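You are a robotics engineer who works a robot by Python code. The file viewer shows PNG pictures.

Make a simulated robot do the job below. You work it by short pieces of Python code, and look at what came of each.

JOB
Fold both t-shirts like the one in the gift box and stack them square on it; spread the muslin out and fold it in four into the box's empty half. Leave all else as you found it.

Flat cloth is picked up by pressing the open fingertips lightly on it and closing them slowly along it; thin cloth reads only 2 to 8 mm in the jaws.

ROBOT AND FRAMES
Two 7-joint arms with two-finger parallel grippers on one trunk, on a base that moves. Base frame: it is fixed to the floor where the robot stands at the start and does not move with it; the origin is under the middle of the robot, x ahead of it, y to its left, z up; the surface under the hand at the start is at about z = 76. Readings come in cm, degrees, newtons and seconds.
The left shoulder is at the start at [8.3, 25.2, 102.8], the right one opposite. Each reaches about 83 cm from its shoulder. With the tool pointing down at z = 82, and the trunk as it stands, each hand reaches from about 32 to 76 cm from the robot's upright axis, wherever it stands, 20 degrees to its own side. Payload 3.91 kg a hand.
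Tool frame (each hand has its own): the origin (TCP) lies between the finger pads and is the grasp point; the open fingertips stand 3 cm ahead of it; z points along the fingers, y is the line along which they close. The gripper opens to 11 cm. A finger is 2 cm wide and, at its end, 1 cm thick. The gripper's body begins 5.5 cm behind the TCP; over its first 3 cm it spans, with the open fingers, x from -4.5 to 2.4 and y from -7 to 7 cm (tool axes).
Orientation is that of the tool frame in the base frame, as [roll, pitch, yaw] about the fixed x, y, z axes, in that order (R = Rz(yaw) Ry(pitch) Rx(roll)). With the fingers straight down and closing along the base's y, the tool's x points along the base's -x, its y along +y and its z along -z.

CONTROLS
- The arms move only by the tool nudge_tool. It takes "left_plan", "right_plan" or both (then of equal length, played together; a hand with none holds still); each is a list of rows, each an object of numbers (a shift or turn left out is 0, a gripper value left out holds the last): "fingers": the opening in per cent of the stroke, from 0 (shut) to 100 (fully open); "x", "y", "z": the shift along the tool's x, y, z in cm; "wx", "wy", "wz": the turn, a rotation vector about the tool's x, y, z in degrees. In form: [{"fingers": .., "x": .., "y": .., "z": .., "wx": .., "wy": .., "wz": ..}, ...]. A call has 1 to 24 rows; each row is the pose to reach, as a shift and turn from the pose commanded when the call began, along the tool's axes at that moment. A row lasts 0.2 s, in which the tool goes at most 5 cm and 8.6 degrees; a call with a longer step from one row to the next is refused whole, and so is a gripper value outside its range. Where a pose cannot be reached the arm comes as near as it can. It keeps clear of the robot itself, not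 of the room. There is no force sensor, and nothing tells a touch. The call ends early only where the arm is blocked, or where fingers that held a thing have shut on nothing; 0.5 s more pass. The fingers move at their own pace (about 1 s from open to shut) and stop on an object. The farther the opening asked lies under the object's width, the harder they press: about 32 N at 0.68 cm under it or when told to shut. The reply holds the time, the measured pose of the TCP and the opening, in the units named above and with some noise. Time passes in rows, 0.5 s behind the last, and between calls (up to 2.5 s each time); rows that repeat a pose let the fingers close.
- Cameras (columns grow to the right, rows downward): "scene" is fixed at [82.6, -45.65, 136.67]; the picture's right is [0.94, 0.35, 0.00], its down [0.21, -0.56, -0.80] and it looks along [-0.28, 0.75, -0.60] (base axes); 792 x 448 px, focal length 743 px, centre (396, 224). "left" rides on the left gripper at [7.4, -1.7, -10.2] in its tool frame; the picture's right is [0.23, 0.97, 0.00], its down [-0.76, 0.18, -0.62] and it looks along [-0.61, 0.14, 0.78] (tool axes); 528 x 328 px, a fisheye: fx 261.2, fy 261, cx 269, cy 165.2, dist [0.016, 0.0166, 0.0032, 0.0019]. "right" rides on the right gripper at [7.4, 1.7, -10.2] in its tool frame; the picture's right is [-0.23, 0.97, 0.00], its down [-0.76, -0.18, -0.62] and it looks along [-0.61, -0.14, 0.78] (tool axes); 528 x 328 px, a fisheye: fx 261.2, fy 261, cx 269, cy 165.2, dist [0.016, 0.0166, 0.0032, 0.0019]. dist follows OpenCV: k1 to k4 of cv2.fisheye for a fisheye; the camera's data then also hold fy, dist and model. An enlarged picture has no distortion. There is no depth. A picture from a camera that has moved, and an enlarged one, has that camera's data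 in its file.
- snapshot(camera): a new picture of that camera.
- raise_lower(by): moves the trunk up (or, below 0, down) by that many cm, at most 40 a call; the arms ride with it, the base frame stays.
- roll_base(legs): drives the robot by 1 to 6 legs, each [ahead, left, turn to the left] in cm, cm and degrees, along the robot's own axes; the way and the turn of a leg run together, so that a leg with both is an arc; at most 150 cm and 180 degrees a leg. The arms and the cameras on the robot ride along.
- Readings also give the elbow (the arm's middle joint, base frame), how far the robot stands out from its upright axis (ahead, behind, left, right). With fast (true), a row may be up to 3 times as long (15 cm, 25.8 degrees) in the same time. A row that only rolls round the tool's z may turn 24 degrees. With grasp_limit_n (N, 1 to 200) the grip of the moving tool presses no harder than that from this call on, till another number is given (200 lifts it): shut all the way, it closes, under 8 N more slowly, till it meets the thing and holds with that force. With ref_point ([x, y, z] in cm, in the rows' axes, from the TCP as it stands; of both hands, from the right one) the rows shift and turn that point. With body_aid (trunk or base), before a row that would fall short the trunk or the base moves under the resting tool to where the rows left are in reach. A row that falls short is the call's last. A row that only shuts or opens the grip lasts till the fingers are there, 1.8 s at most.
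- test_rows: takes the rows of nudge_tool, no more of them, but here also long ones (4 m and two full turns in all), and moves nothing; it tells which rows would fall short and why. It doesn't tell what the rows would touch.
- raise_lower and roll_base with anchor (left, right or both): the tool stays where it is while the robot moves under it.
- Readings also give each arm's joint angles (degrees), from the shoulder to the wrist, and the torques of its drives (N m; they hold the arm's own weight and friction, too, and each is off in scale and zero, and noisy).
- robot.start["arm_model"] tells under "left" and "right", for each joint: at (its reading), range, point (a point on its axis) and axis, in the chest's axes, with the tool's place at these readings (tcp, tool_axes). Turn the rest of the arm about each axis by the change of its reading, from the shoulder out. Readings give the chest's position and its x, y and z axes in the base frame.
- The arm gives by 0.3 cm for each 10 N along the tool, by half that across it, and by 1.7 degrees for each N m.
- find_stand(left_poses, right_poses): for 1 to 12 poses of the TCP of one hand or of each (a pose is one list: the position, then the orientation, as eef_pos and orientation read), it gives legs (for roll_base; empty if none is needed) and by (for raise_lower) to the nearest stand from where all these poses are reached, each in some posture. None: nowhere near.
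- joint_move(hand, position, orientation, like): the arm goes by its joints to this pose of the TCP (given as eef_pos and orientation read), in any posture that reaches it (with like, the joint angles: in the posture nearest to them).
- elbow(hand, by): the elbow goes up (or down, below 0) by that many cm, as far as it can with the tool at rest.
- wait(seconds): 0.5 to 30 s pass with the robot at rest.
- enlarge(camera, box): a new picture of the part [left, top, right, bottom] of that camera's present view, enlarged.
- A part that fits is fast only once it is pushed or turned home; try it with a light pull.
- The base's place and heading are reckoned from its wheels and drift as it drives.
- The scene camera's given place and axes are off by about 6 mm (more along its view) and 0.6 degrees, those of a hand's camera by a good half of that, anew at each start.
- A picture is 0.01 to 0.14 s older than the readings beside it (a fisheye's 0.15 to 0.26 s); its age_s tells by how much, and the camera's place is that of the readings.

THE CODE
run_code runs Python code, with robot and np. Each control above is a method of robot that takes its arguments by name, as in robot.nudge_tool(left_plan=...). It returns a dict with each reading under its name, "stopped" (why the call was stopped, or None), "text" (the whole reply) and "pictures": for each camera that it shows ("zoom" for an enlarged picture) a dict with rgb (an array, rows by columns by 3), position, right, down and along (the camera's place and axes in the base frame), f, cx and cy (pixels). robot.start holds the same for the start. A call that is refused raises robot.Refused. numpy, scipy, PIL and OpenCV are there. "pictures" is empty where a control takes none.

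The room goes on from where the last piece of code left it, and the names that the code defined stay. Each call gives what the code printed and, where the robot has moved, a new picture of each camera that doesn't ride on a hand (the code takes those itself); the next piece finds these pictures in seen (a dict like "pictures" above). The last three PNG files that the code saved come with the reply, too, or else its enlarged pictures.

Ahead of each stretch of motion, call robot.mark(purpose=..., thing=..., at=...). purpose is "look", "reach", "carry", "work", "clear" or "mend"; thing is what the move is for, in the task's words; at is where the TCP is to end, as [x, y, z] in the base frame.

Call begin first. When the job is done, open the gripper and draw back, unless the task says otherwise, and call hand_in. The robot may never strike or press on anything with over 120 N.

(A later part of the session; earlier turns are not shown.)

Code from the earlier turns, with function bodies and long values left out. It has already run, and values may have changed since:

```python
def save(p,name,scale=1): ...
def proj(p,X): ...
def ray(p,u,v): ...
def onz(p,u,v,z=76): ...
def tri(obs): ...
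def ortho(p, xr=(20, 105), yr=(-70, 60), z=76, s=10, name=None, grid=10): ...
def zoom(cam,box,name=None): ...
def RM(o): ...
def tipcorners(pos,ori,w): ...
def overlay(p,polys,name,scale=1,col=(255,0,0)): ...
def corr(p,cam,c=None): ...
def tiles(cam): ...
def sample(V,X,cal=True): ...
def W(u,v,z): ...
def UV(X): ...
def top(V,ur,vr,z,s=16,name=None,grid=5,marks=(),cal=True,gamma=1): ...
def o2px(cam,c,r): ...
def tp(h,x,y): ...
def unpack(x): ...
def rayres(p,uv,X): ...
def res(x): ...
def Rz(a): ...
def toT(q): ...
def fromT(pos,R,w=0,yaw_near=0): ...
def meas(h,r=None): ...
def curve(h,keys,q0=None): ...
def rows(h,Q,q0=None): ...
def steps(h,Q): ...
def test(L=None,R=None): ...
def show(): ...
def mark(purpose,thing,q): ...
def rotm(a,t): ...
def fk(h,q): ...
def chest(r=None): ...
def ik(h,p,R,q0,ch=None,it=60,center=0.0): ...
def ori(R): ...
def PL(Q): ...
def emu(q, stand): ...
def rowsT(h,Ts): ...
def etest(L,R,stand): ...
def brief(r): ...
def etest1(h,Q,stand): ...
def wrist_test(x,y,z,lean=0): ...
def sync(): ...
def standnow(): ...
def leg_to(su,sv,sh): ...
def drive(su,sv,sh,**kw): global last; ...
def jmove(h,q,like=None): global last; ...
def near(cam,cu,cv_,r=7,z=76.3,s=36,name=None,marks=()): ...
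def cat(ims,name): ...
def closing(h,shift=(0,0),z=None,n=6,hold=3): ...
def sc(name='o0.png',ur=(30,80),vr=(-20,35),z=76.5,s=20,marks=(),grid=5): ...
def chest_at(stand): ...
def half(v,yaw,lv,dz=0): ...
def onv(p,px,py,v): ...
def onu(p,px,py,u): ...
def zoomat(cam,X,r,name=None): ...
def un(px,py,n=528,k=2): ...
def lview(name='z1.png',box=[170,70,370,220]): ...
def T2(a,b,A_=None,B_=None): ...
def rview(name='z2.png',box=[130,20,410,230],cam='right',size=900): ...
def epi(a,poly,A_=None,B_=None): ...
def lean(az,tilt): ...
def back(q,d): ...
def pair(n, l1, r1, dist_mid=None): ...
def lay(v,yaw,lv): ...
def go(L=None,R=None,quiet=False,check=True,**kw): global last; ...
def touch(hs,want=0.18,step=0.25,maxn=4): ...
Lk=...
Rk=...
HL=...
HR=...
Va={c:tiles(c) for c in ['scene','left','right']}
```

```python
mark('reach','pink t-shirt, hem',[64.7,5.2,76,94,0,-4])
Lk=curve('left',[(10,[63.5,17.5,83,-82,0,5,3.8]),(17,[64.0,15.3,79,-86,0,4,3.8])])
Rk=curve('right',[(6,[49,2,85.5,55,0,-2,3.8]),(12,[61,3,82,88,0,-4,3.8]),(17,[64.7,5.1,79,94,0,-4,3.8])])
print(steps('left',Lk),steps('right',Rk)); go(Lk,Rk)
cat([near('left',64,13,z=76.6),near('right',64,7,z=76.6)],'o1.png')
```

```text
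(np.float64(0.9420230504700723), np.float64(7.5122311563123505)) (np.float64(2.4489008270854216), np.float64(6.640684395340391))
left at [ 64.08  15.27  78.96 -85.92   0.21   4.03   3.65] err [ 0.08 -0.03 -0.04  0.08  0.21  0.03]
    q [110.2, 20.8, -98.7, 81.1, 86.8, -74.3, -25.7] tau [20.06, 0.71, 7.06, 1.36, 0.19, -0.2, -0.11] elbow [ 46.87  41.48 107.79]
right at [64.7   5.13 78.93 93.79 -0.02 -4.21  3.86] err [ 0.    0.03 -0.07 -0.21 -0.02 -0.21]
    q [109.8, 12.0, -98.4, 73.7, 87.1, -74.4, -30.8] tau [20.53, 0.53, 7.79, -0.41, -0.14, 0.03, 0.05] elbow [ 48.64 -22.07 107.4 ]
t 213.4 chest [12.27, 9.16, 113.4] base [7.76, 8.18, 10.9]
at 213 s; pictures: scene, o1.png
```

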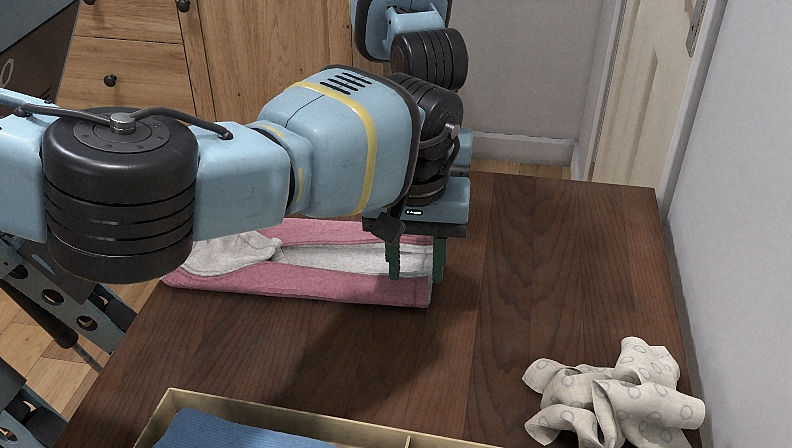

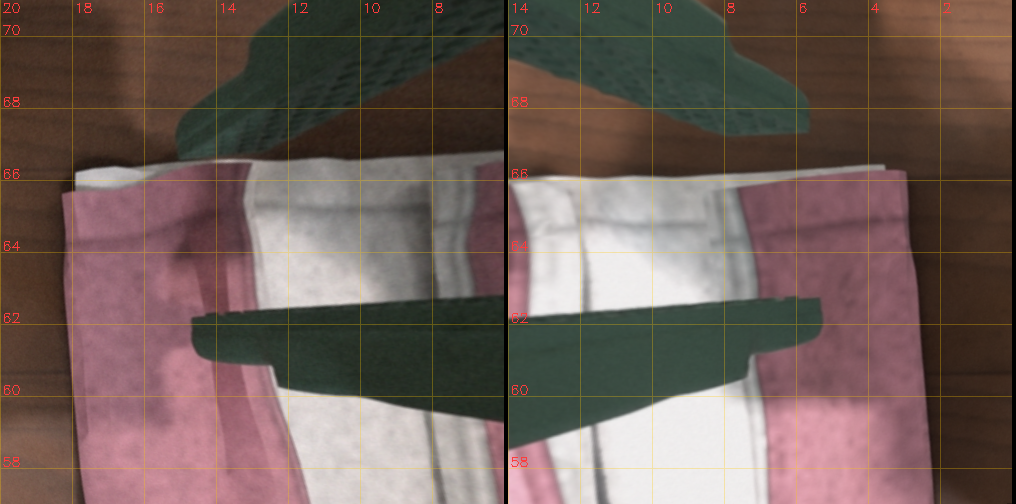

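```python
go([(3,[65.0,16.0,77.0,-86,0,2,3.8]),(6,[65.0,16.0,76.05,-86,0,2,3.8])],[(3,[64.9,5.0,76.8,94,0,-2,3.8]),(6,[64.9,5.0,75.72,94,0,-2,3.8])],quiet=True)
touch(['left','right'])
go(closing('left',(-1.5,-0.1)),closing('right',(-1.5,-0.1)))
cat([near('left',63,13,z=76.6),near('right',63,7,z=76.6)],'o1.png'); sc(ur=(28,72));
```

```text
{'left': (np.float64(76.34), np.float64(0.29)), 'right': (np.float64(75.91), np.float64(0.19))}
left at [ 63.62  15.86  76.35 -86.    -0.13   1.8    0.41] err [ 0.12 -0.04  0.3   0.   -0.13 -0.2 ]
    q [109.0, 20.0, -101.5, 80.4, 84.8, -72.7, -24.9] tau [16.92, 0.2, 4.3, 0.6, 0.24, -0.58, -0.06] elbow [ 46.89  41.06 106.9 ]
right at [63.51  4.96 75.94 93.89 -0.16 -2.02  0.51] err [ 0.11  0.06  0.22 -0.11 -0.16 -0.02]
    q [108.1, 11.0, -101.4, 74.0, 85.0, -72.9, -28.7] tau [16.41, 0.26, 6.04, 0.08, 0.28, -0.41, 0.0] elbow [ 48.46 -21.41 106.3 ]
t 216.9 chest [12.25, 9.16, 113.38] base [7.77, 8.18, 10.9]
at 217 s; pictures: scene, o1.png, o0.png
```

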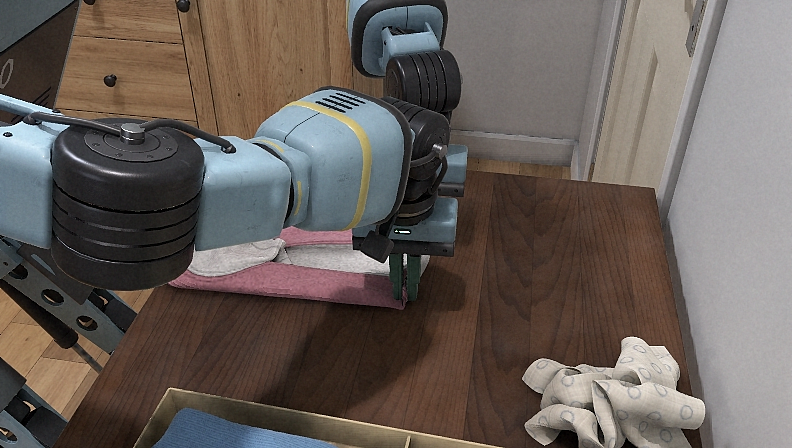

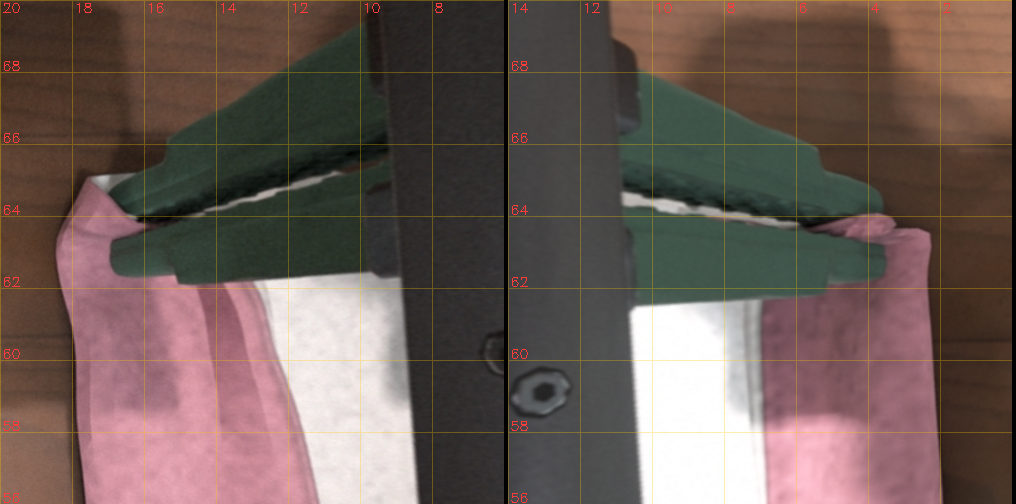

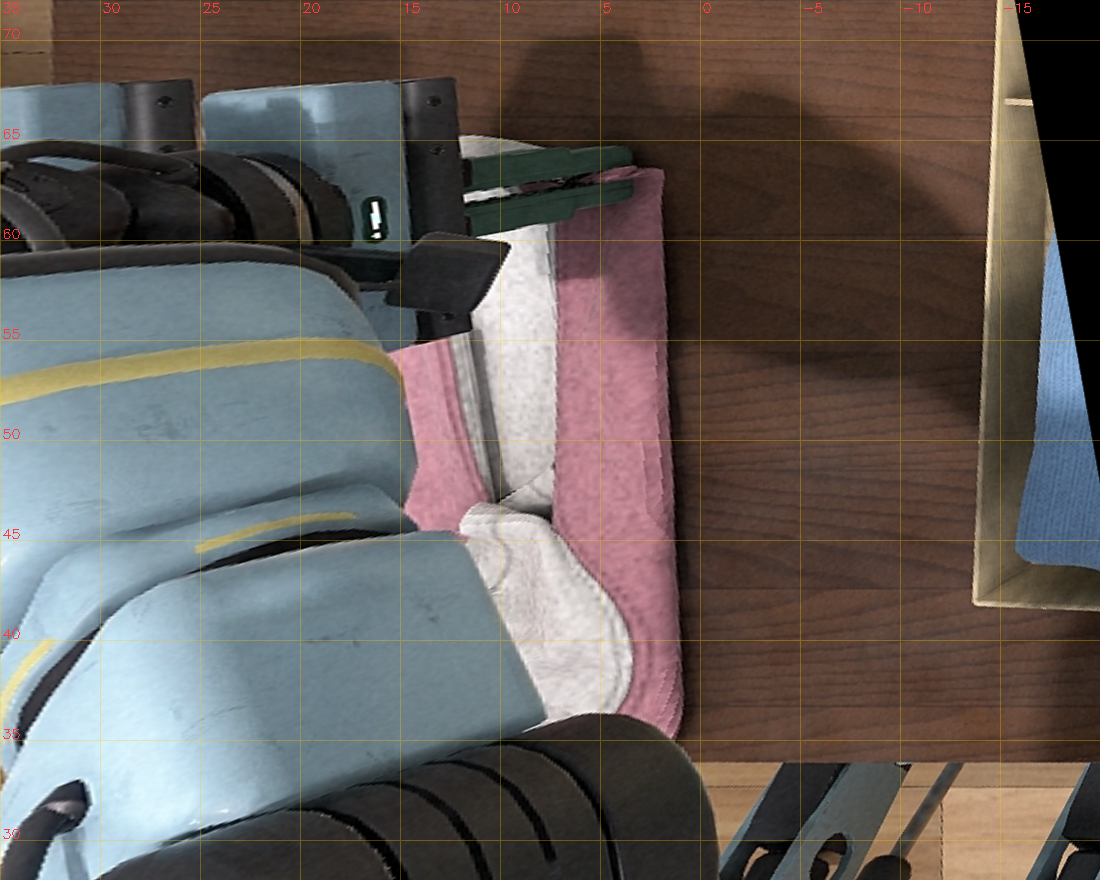

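```python
mark('work','pink t-shirt, fold in half',[38.5,2.7,79,97,-18,-3])
def half2(u0,v0,u1,v1,yaw,lv,dz):
    pts=[(4,0.075,80.5,-1),(8,0.26,85.5,-4),(12,0.5,88,-8),(16,0.74,85.8,-13),(20,0.935,81.5,-17),(24,1,79,-19)]
    return [(n,[u0+(u1-u0)*f,v0+(v1-v0)*f,z+dz,yaw+3*f,lu,lv,0]) for n,f,z,lu in pts]
go(half2(63.5,15.9,37.3,13.6,-86,3,0.1),half2(63.4,4.9,38.5,2.7,94,-3,-0.1))
cat([near('left',42,9,12,z=77.8,s=22),near('right',42,8,12,z=77.8,s=22)],'o1.png'); zoom('scene',[120,170,380,350],'z1.png');
```

```text
left at [ 37.3   13.61  79.12 -83.09 -18.73   2.85   0.38] err [-0.    0.01  0.02 -0.09  0.27 -0.15]
    q [108.9, 17.5, -114.8, 143.0, 46.3, -90.8, 47.0] tau [12.62, -0.48, 4.68, 2.86, 0.06, -0.56, -0.19] elbow [ 47.09  39.82 106.09]
right at [ 38.51   2.76  78.92  96.6  -19.    -2.81   0.49] err [ 0.01  0.06  0.02 -0.4  -0.    0.19]
    q [110.6, 13.2, -114.6, 138.5, 49.0, -88.9, 35.2] tau [13.69, -0.27, 6.09, 1.89, -0.42, -0.41, 0.02] elbow [ 48.49 -22.94 106.99]
t 222.2 chest [12.29, 9.15, 113.35] base [7.76, 8.18, 10.9]
at 222 s; pictures: scene, o1.png, z1.png
```

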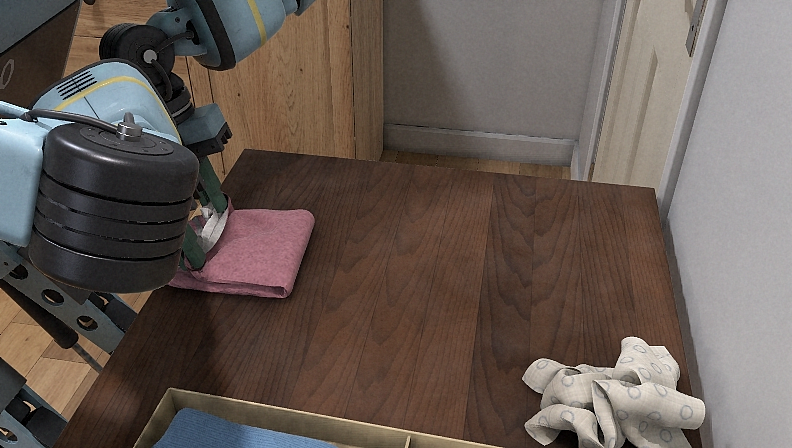

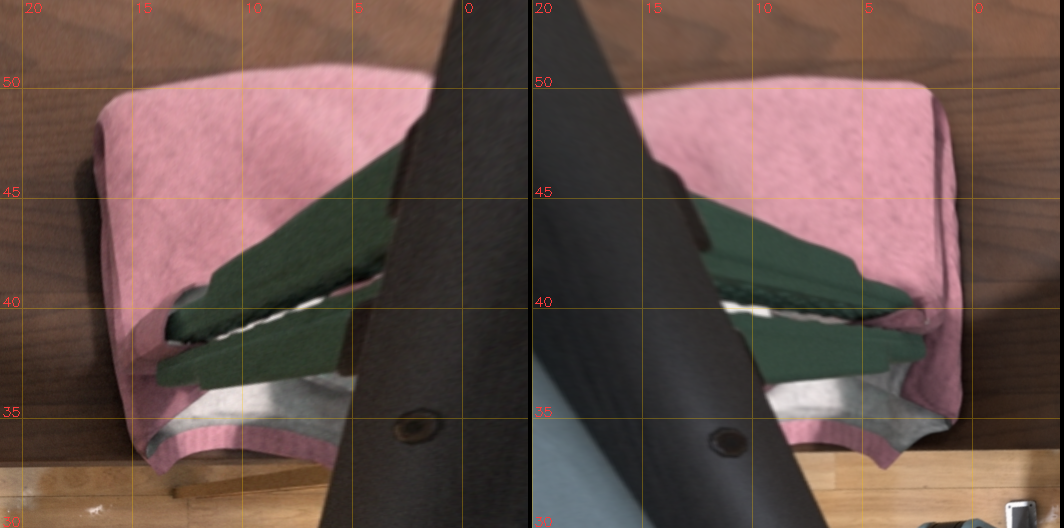

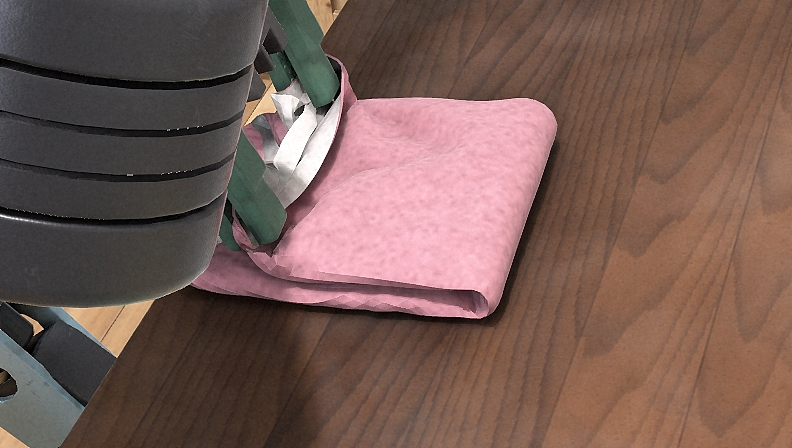

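```python
mark('clear','pink t-shirt, hem',[35,2.5,80,97,0,-3])
go([(2,[37.2,13.6,79.2,-83,-17,3,1.6]),(4,[36.5,13.5,79.1,-83,-13,3,1.8]),(8,[33.7,13.3,78.9,-83,-2,3,1.8])],
   [(2,[38.4,2.7,79.0,97,-17,-3,1.6]),(4,[37.6,2.6,78.9,97,-13,-3,1.8]),(8,[34.6,2.4,78.7,97,-2,-3,1.8])],quiet=True)
mark('reach','folded pink t-shirt',[48.6,9,82,94,0,0])
go([(4,[34.5,14.5,84.5,-83,3,4,2.5]),(16,[52,27,92,-85,0,15,7])],[(4,[35.5,2.4,84,97,3,-3,2.5]),(10,[44,5,85,95,0,-1,4.6]),(16,[48.6,9,81.5,94,0,0,4.6])])
sc(ur=(28,62)); cat([near('left',42,9,12,z=77.8,s=22),near('right',42,8,12,z=77.8,s=22)],'o1.png'); zoom('scene',[120,170,380,350],'z1.png');
```

```text
left at [ 52.09  26.92  92.05 -84.91   0.24  14.98   7.02] err [ 0.09 -0.08  0.05  0.09  0.24 -0.02]
    q [119.4, 57.1, -90.1, 120.6, 98.4, -77.4, -22.8] tau [13.53, -0.49, 7.33, 0.03, 0.29, -0.2, -0.2] elbow [ 35.55  58.58 112.91]
right at [48.67  9.   81.43 94.1   0.29  0.12  4.48] err [ 0.07  0.   -0.07  0.1   0.29  0.12]
    q [113.8, 10.6, -101.3, 104.9, 83.2, -79.5, 1.9] tau [17.94, 0.44, 8.16, 0.04, -0.09, -0.01, 0.02] elbow [ 48.99 -21.19 109.4 ]
t 228.0 chest [12.28, 9.15, 113.32] base [7.76, 8.18, 10.9]
at 228 s; pictures: scene, o0.png, o1.png, z1.png
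```

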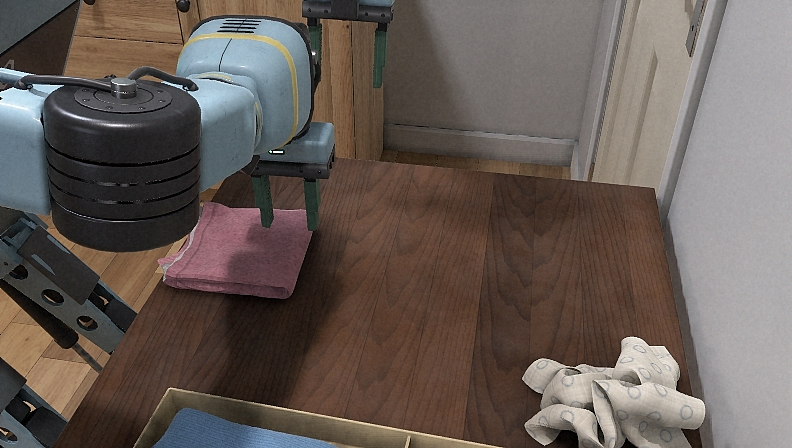

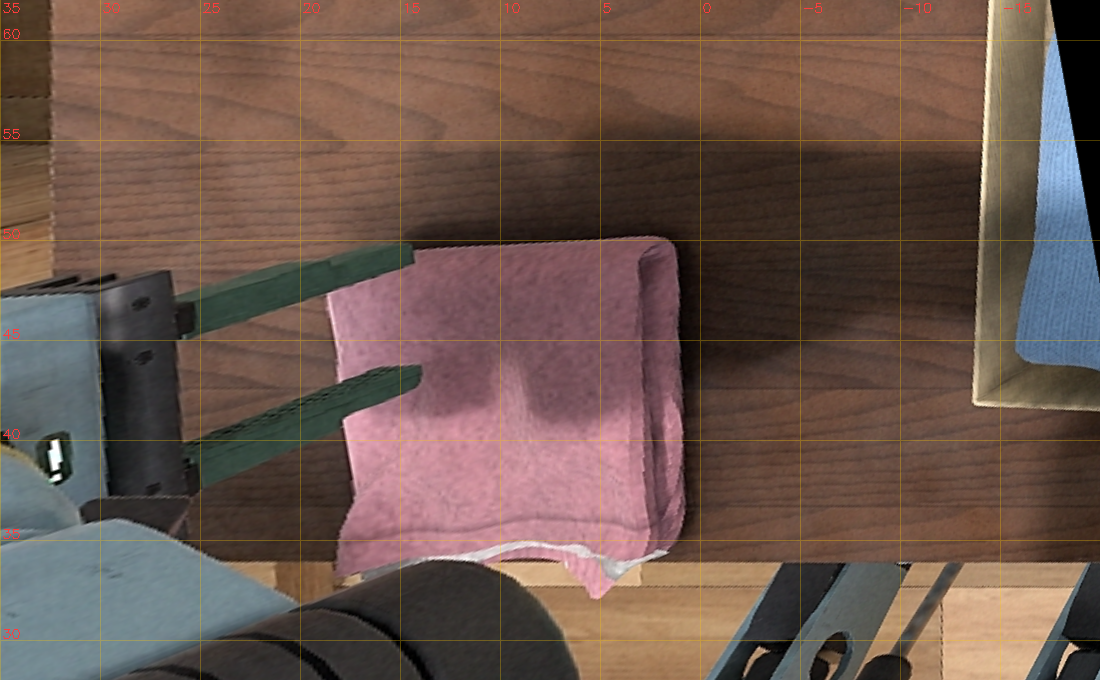

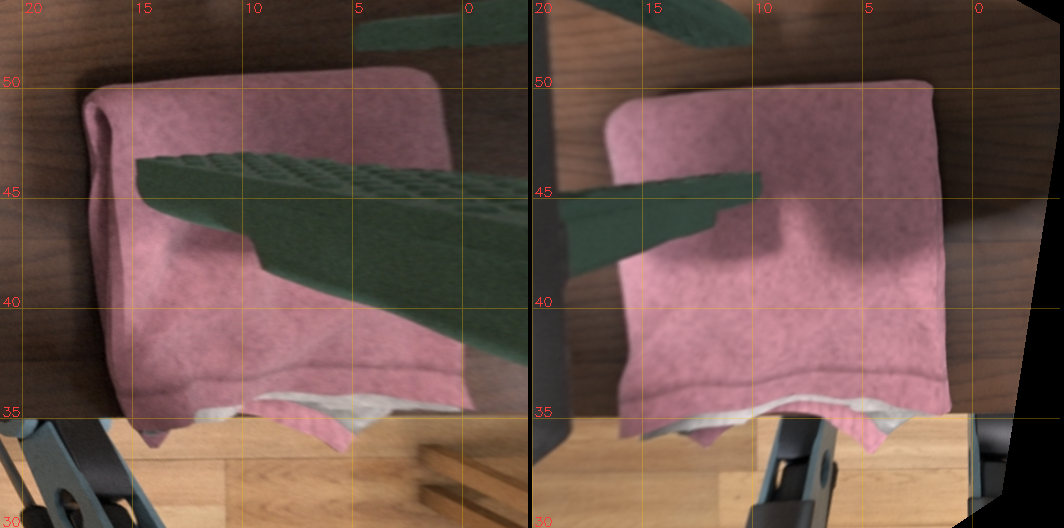

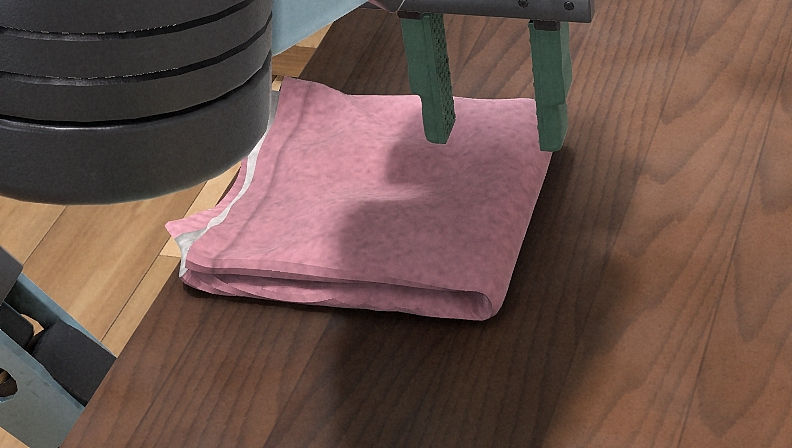

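```python
go(None,[(5,[48.45,9.2,77.6,94,0,0,4.6]),(9,[48.45,9.2,75.95,94,0,0,4.6])],quiet=True)
touch(['right'])
go(None,closing('right',(-1.7,-0.1),n=8))
cat([near('right',46,9,8,z=77,s=30),zoom('scene',[180,180,340,320])['rgb']],'o1.png')
```

```text
{'right': (np.float64(76.35), np.float64(0.4))}
left at [ 52.07  26.92  92.03 -84.91   0.24  14.98   7.02] err [ 0.07 -0.08  0.03  0.09  0.24 -0.02]
    q [119.3, 57.1, -90.2, 120.6, 98.3, -77.3, -22.8] tau [14.39, -0.04, 7.32, 0.58, 0.31, -0.2, -0.09] elbow [ 35.55  58.59 112.99]
right at [46.95  9.21 76.35 93.9  -0.2  -0.01  0.62] err [ 0.2   0.11  0.4  -0.1  -0.2  -0.01]
    q [109.0, 9.3, -105.8, 104.8, 76.6, -75.8, 5.2] tau [12.43, -0.18, 4.18, 1.03, 0.43, -0.1, 0.07] elbow [ 48.61 -20.52 106.5 ]
t 232.3 chest [12.27, 9.16, 113.4] base [7.77, 8.18, 10.9]
at 232 s; pictures: scene, o1.png
```

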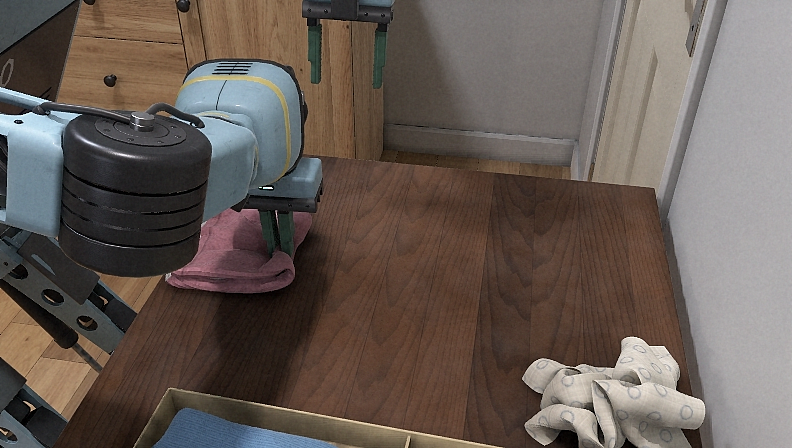

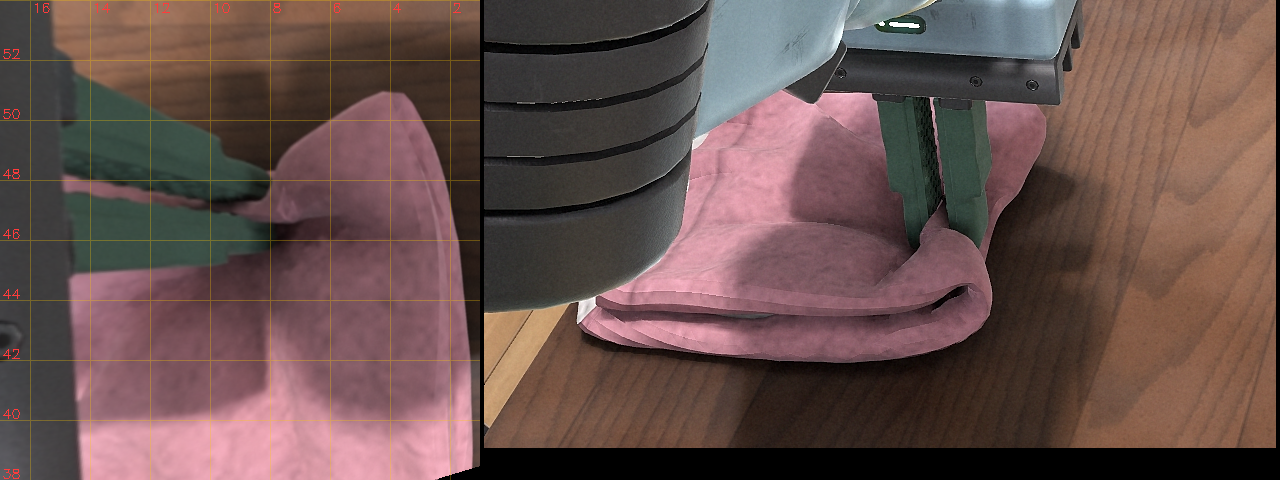

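```python
mark('carry','folded pink t-shirt',[66.5,-27.3,101,87,0,0])
Rk=curve('right',[(4,[46.3,9.2,80.5,94,0,0,0]),(10,[44.5,8.5,91,94,0,0,0]),(14,[47,3,100,93,0,0,0]),(19,[59,-16,103,89,0,0,0]),(24,[66.5,-27.3,101.5,87,0,0,0])])
Lk=curve('left',[(13,[53,26,93,-85,0,25,8]),(24,[58,3,92,-85,0,42,9])])
print(steps('left',Lk),steps('right',Rk)); go(Lk,Rk,fast=True)
A=lview(box=[190,60,370,220]); B=corr(zoom('right',[100,0,430,220],'z2.png'),'right'); zoom('scene',[300,180,620,448],'z3.png');
```

```text
(np.float64(3.076955607094854), np.float64(2.0980575600693836)) (np.float64(5.353379251422916), np.float64(0.9663114186851146))
left at [ 58.06   2.93  91.95 -85.14  -0.04  41.88   8.94] err [ 0.06 -0.07 -0.05 -0.14 -0.04 -0.12]
    q [110.4, 28.8, -87.4, 101.0, 99.3, -51.0, -19.4] tau [18.68, 0.4, 8.16, 1.68, 0.34, 0.39, -0.11] elbow [ 45.43  45.79 108.49]
right at [ 66.43 -27.37 101.42  86.9    0.01   0.2    0.57] err [-0.07 -0.07 -0.08 -0.1   0.01  0.2 ]
    q [128.1, 49.1, -86.6, 81.1, 94.8, -102.0, -53.6] tau [18.68, -1.93, 7.82, -1.23, -0.17, -0.01, 0.1] elbow [ 39.76 -41.28 116.78]
t 237.6 chest [12.3, 9.18, 113.33] base [7.76, 8.18, 10.9]
at 238 s; pictures: scene, z1.png, z2.png, z3.png
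```

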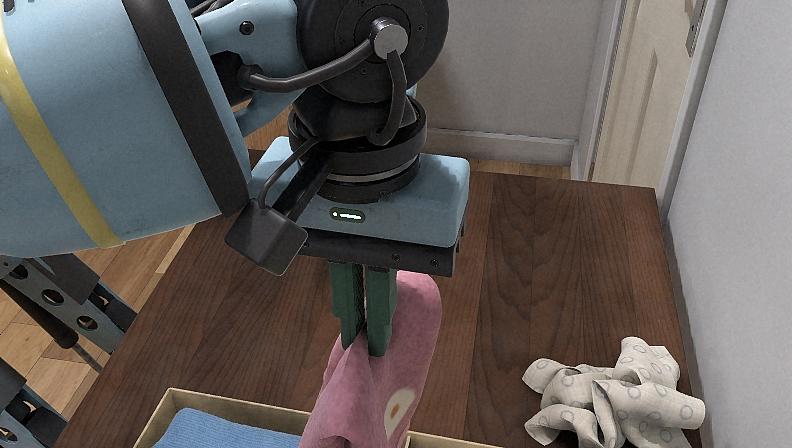

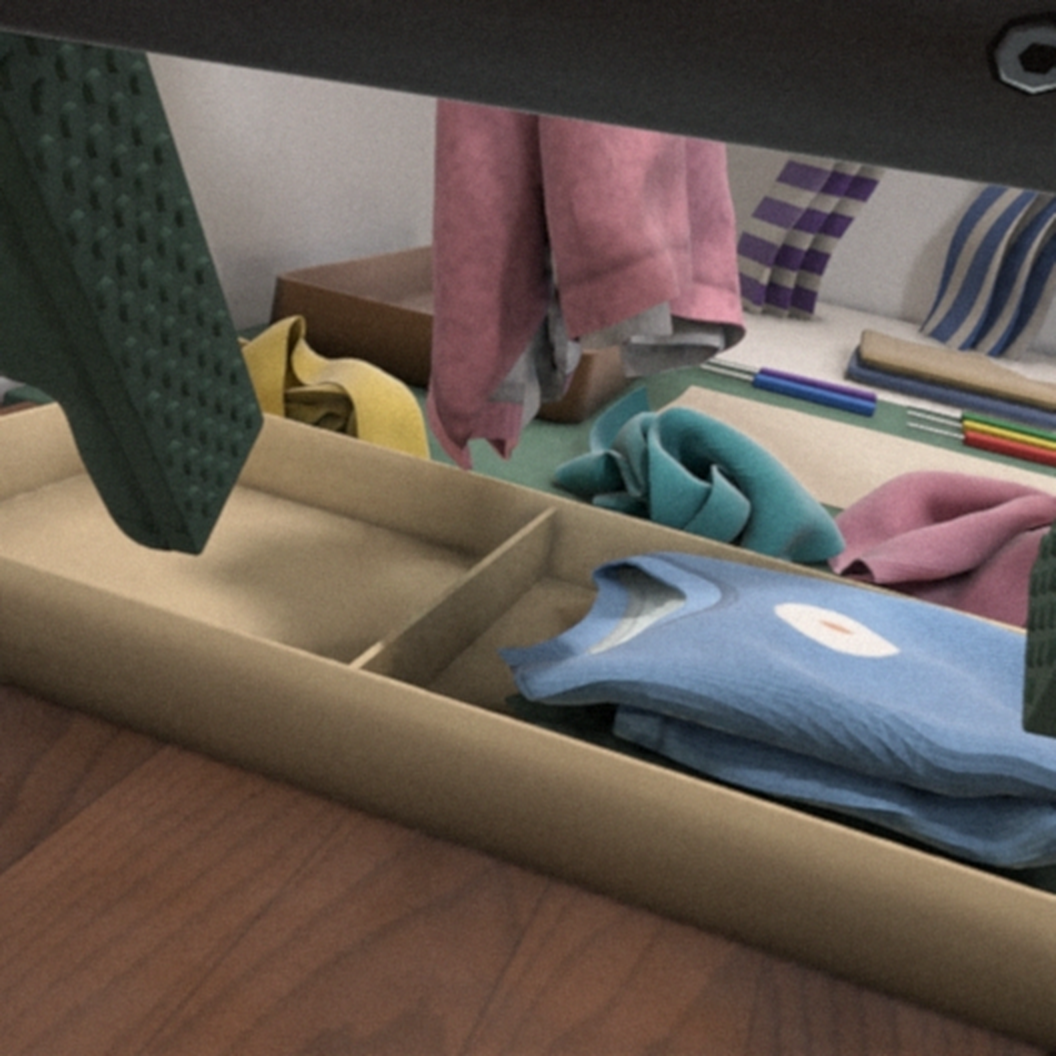

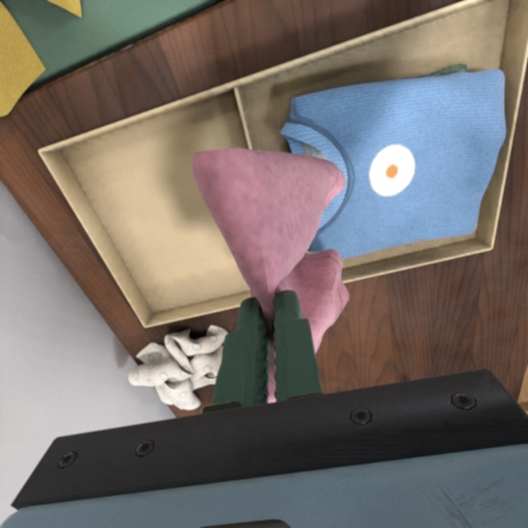

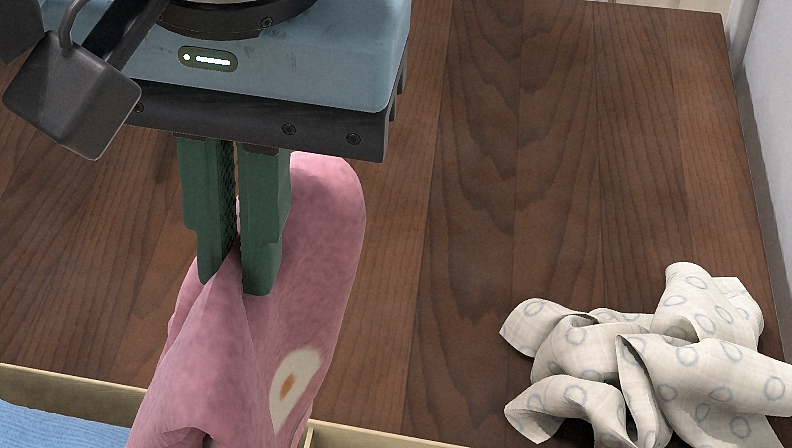

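```python
print('hem L',onv(A,*un(570,338),-20.5),onv(A,*un(665,303),-21),'hem R',onv(A,*un(745,328),-34),onv(A,*un(640,372),-33))
print('collar',onv(A,*un(470,470),-23),onv(A,*un(507,460),-32))
print('blue print',T2(un(835,627),(392,171)),'collar R',T2(un(592,575),(281,133)))
print('divider R',T2(un(553,510),(237,89)))
print(onv(A,*un(503,655),-23.5),onv(A,*un(660,700),-20.5),onv(A,*un(680,590),-28))
print('hemR tri',T2(un(745,328),(345,180)))
```

```text
hem L [ 64.42 -20.5   89.91] [ 62.06 -21.    91.46] hem R [ 61.02 -34.    89.45] [ 64.36 -33.    87.04]
collar [ 67.24 -23.    84.61] [ 68.43 -32.    82.66]
blue print (array([ 54.98, -27.45,  81.49]), array([0.2, 0.2])) collar R (array([ 64.15, -32.9 ,  78.9 ]), array([0.28, 0.28]))
divider R (array([ 67.01, -36.93,  79.7 ]), array([0.31, 0.31]))
[ 65.08 -23.5   78.81] [ 59.56 -20.5   80.22] [ 60.5  -28.    80.99]
hemR tri (array([ 60.5 , -29.71,  90.08]), array([0.09, 0.09]))
at 238 s; pictures: none, as the robot has not moved
```

```python
go(None,[(4,[69,-27.5,99,87,-8,0,0]),(9,[68,-27.4,95,87,-20,0,0]),(13,[64.5,-27.3,93.6,87,-26,0,0])],quiet=True)
A=lview(box=[190,60,370,220]); B=corr(zoom('right',[100,0,430,220],'z2.png'),'right')
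```

```text
at 242 s; pictures: scene, z1.png, z2.png
```

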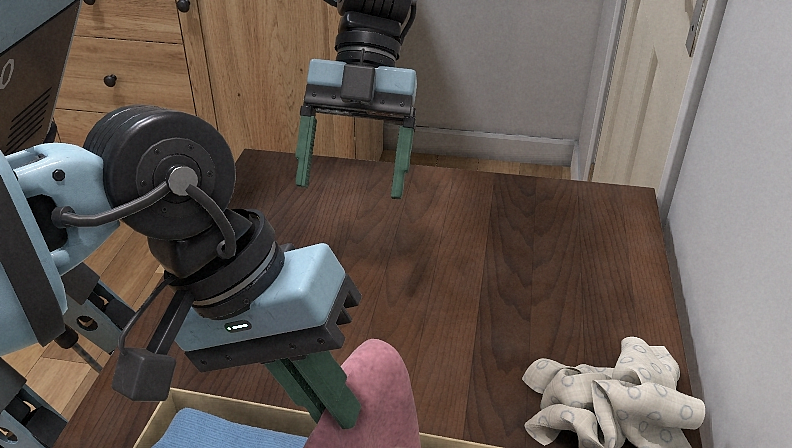

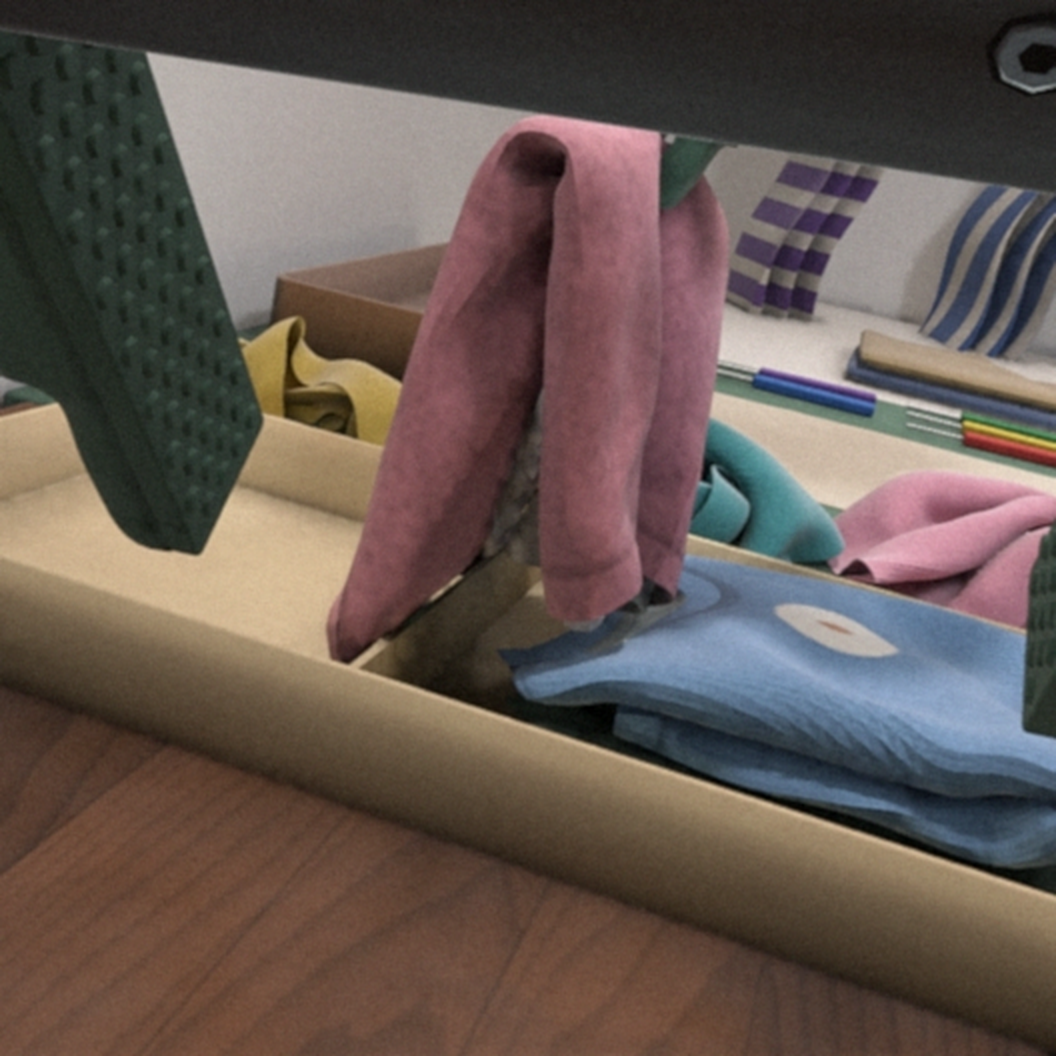

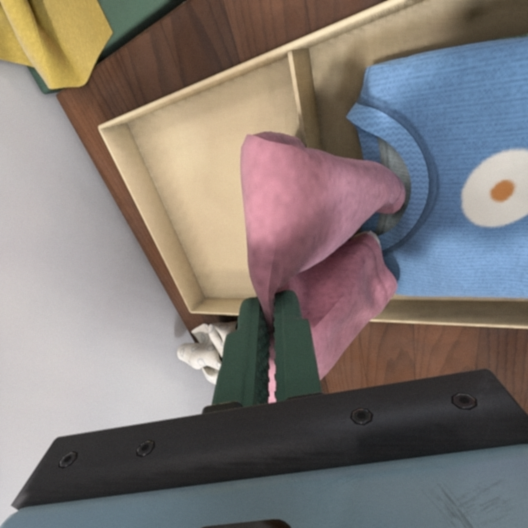

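```python
print(T2(un(680,595),(405,195)),T2(un(635,600),(375,236)),T2(un(560,622),(395,288)))
print(onv(A,*un(590,625),-22),onv(A,*un(680,595),-29.5),onv(A,*un(335,655),-20.5),onv(A,*un(530,130),-20.5))
```

```text
(array([ 60.32, -28.01,  80.77]), array([0.14, 0.14])) (array([ 61.93, -25.68,  81.09]), array([0.32, 0.32])) (array([ 62.05, -21.06,  81.19]), array([1.01, 1.01]))
[ 62.29 -22.    81.2 ] [ 60.61 -29.5   80.26] [ 69.57 -20.5   78.5 ] [ 66.78 -20.5   95.34]
at 242 s; pictures: none, as the robot has not moved
```

```python
for ln in (22,19,16):
    Rk=curve('right',[(4,[61,-27.2,93.1,87,-28,0,0]),(8,[56.5,-27,92.1,87,-30,0,0]),(13,[52,-26.8,89.2,87,-28,0,0]),(17,[49,-26.6,86,87,-ln-2,0,0]),(21,[47.4,-26.5,83.9,87,-ln,0,0])])
    if 'every row' in test(None,Rk)['text']: go(None,Rk); break
A=lview(box=[170,60,350,220]); B=corr(zoom('right',[100,0,430,220],'z2.png'),'right'); Va={'right':tiles('right')}; top(Va['right'],(38,75),(-42,-12),82.5,s=22,name='o0.png');
```

```text
every row is in reach
left at [ 58.04   2.96  91.95 -85.14  -0.04  41.88   8.94] err [ 0.04 -0.04 -0.05 -0.14 -0.04 -0.12]
    q [110.3, 28.8, -87.4, 101.0, 99.2, -51.0, -19.4] tau [18.74, 0.09, 8.32, 1.14, 0.44, 0.36, -0.11] elbow [ 45.41  45.81 108.59]
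right at [ 47.38 -26.46  83.88  86.77 -22.03   0.01   0.54] err [-0.02  0.04 -0.02 -0.23 -0.03  0.01]
    q [102.4, 85.0, -94.0, 143.2, 53.0, -69.6, -20.7] tau [7.99, 3.0, 6.28, 1.8, -0.46, -0.01, 0.02] elbow [ 21.8 -51.2 110.7]
t 247.0 chest [12.29, 9.15, 113.36] base [7.77, 8.18, 10.9]
at 247 s; pictures: scene, z1.png, z2.png, o0.png
```

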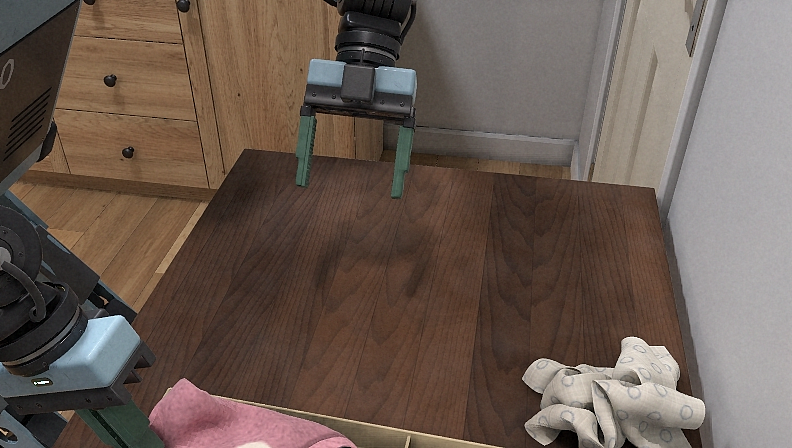

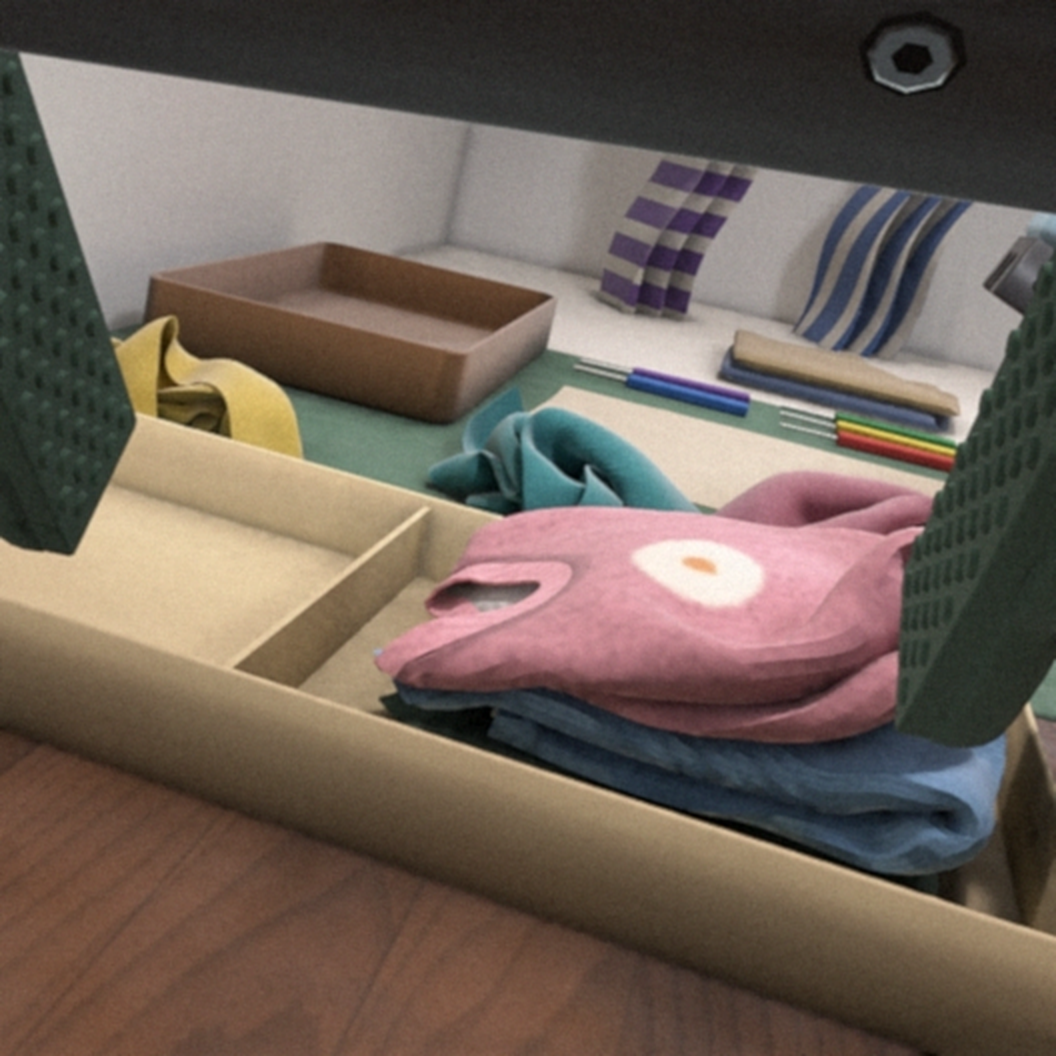

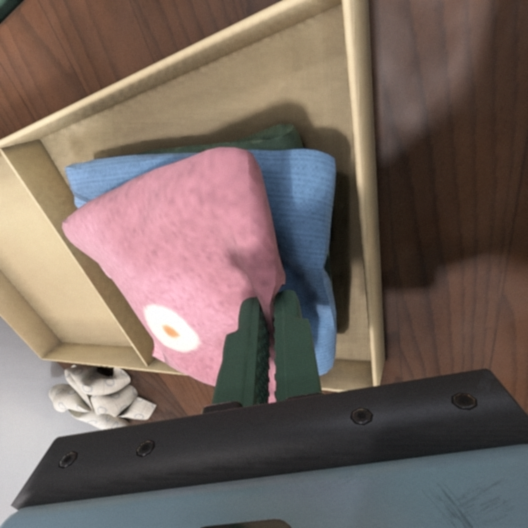

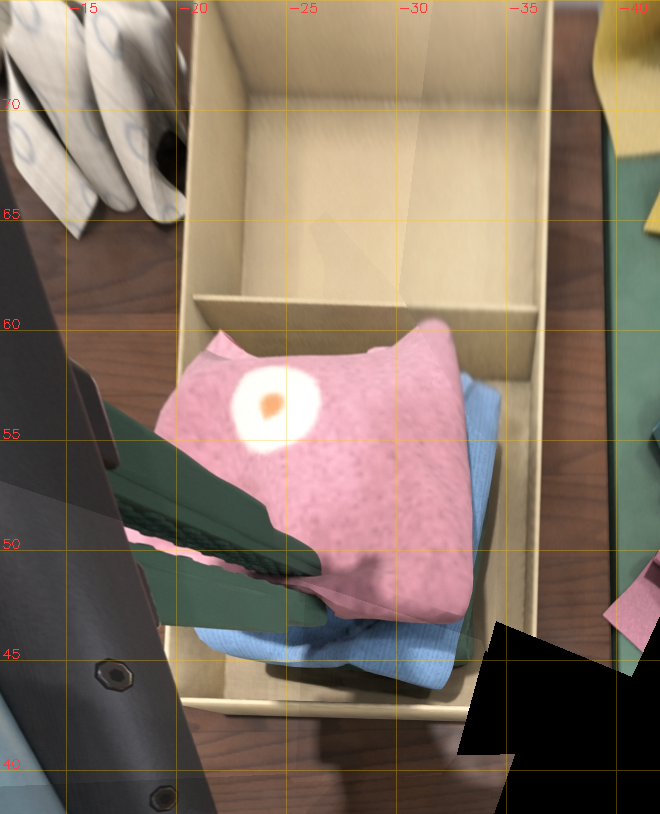

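```python
print('print',T2(un(699,563),(171,331)))
print('collar L',T2(un(378,660),(153,353)))
print('shoulder R',T2(un(470,535),(64,228)))
for v in (-28,-30,-32): print('collar R',onv(A,*un(427,605),v))
print('left edge',onv(A,*un(700,690),-20),onv(A,*un(880,640),-20),onv(A,*un(880,720),-20.5))
zoom('scene',[130,350,420,448],'z3.png');
```

```text
print (array([ 55.65, -25.17,  83.79]), array([0.46, 0.46]))
collar L (array([ 63.99, -19.88,  80.  ]), array([0.32, 0.32]))
shoulder R (array([ 64.16, -31.85,  80.41]), array([0.47, 0.47]))
collar R [ 64.69 -28.    79.17]
collar R [ 65.08 -30.    78.39]
collar R [ 65.47 -32.    77.62]
left edge [ 55.06 -20.    82.15] [ 50.83 -20.    84.96] [ 50.18 -20.5   82.6 ]
at 247 s; pictures: z3.png
```

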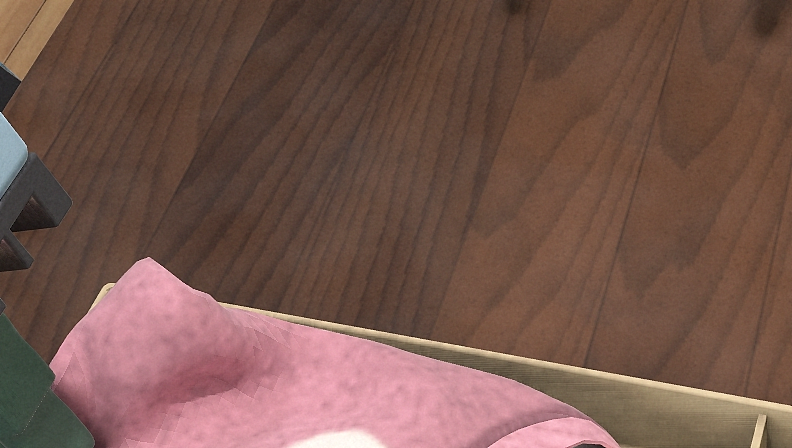

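```python
go(None,[(4,[46.8,-26.1,83.7,83,-19,0,0])],quiet=True)
mark('clear','folded pink t-shirt',[54,-27,99,80,0,0])
go(None,[(2,[46.7,-26.1,83.8,83,-18,0,1.7]),(5,[45.4,-26.1,85.3,83,-10,0,2.0]),(9,[46.8,-26,90,83,-2,0,3.5]),(16,[55,-21,99,85,0,0,9])])
Va={c:tiles(c) for c in ['left','right']}
top(Va['right'],(38,75),(-42,-12),82,s=24,name='o0.png'); A=lview(box=[160,60,340,220]); B=corr(zoom('right',[130,0,430,200],'z2.png'),'right')
```

```text
left at [ 58.03   2.95  91.95 -85.14  -0.04  41.88   8.94] err [ 0.03 -0.05 -0.05 -0.14 -0.04 -0.12]
    q [110.2, 28.8, -87.5, 100.9, 99.2, -50.9, -19.5] tau [18.8, 0.0, 7.93, 1.44, 0.39, 0.32, -0.13] elbow [ 45.41  45.81 108.59]
right at [ 54.98 -21.02  98.98  84.9    0.01   0.1    9.07] err [-0.02 -0.02 -0.02 -0.1   0.01  0.1 ]
    q [125.4, 57.9, -84.4, 113.5, 98.5, -99.5, -27.8] tau [14.23, -0.71, 8.32, -1.64, -0.06, -0.02, 0.06] elbow [ 36.08 -44.79 115.51]
t 252.2 chest [12.27, 9.16, 113.48] base [7.76, 8.18, 10.9]
at 252 s; pictures: scene, o0.png, z1.png, z2.png
```

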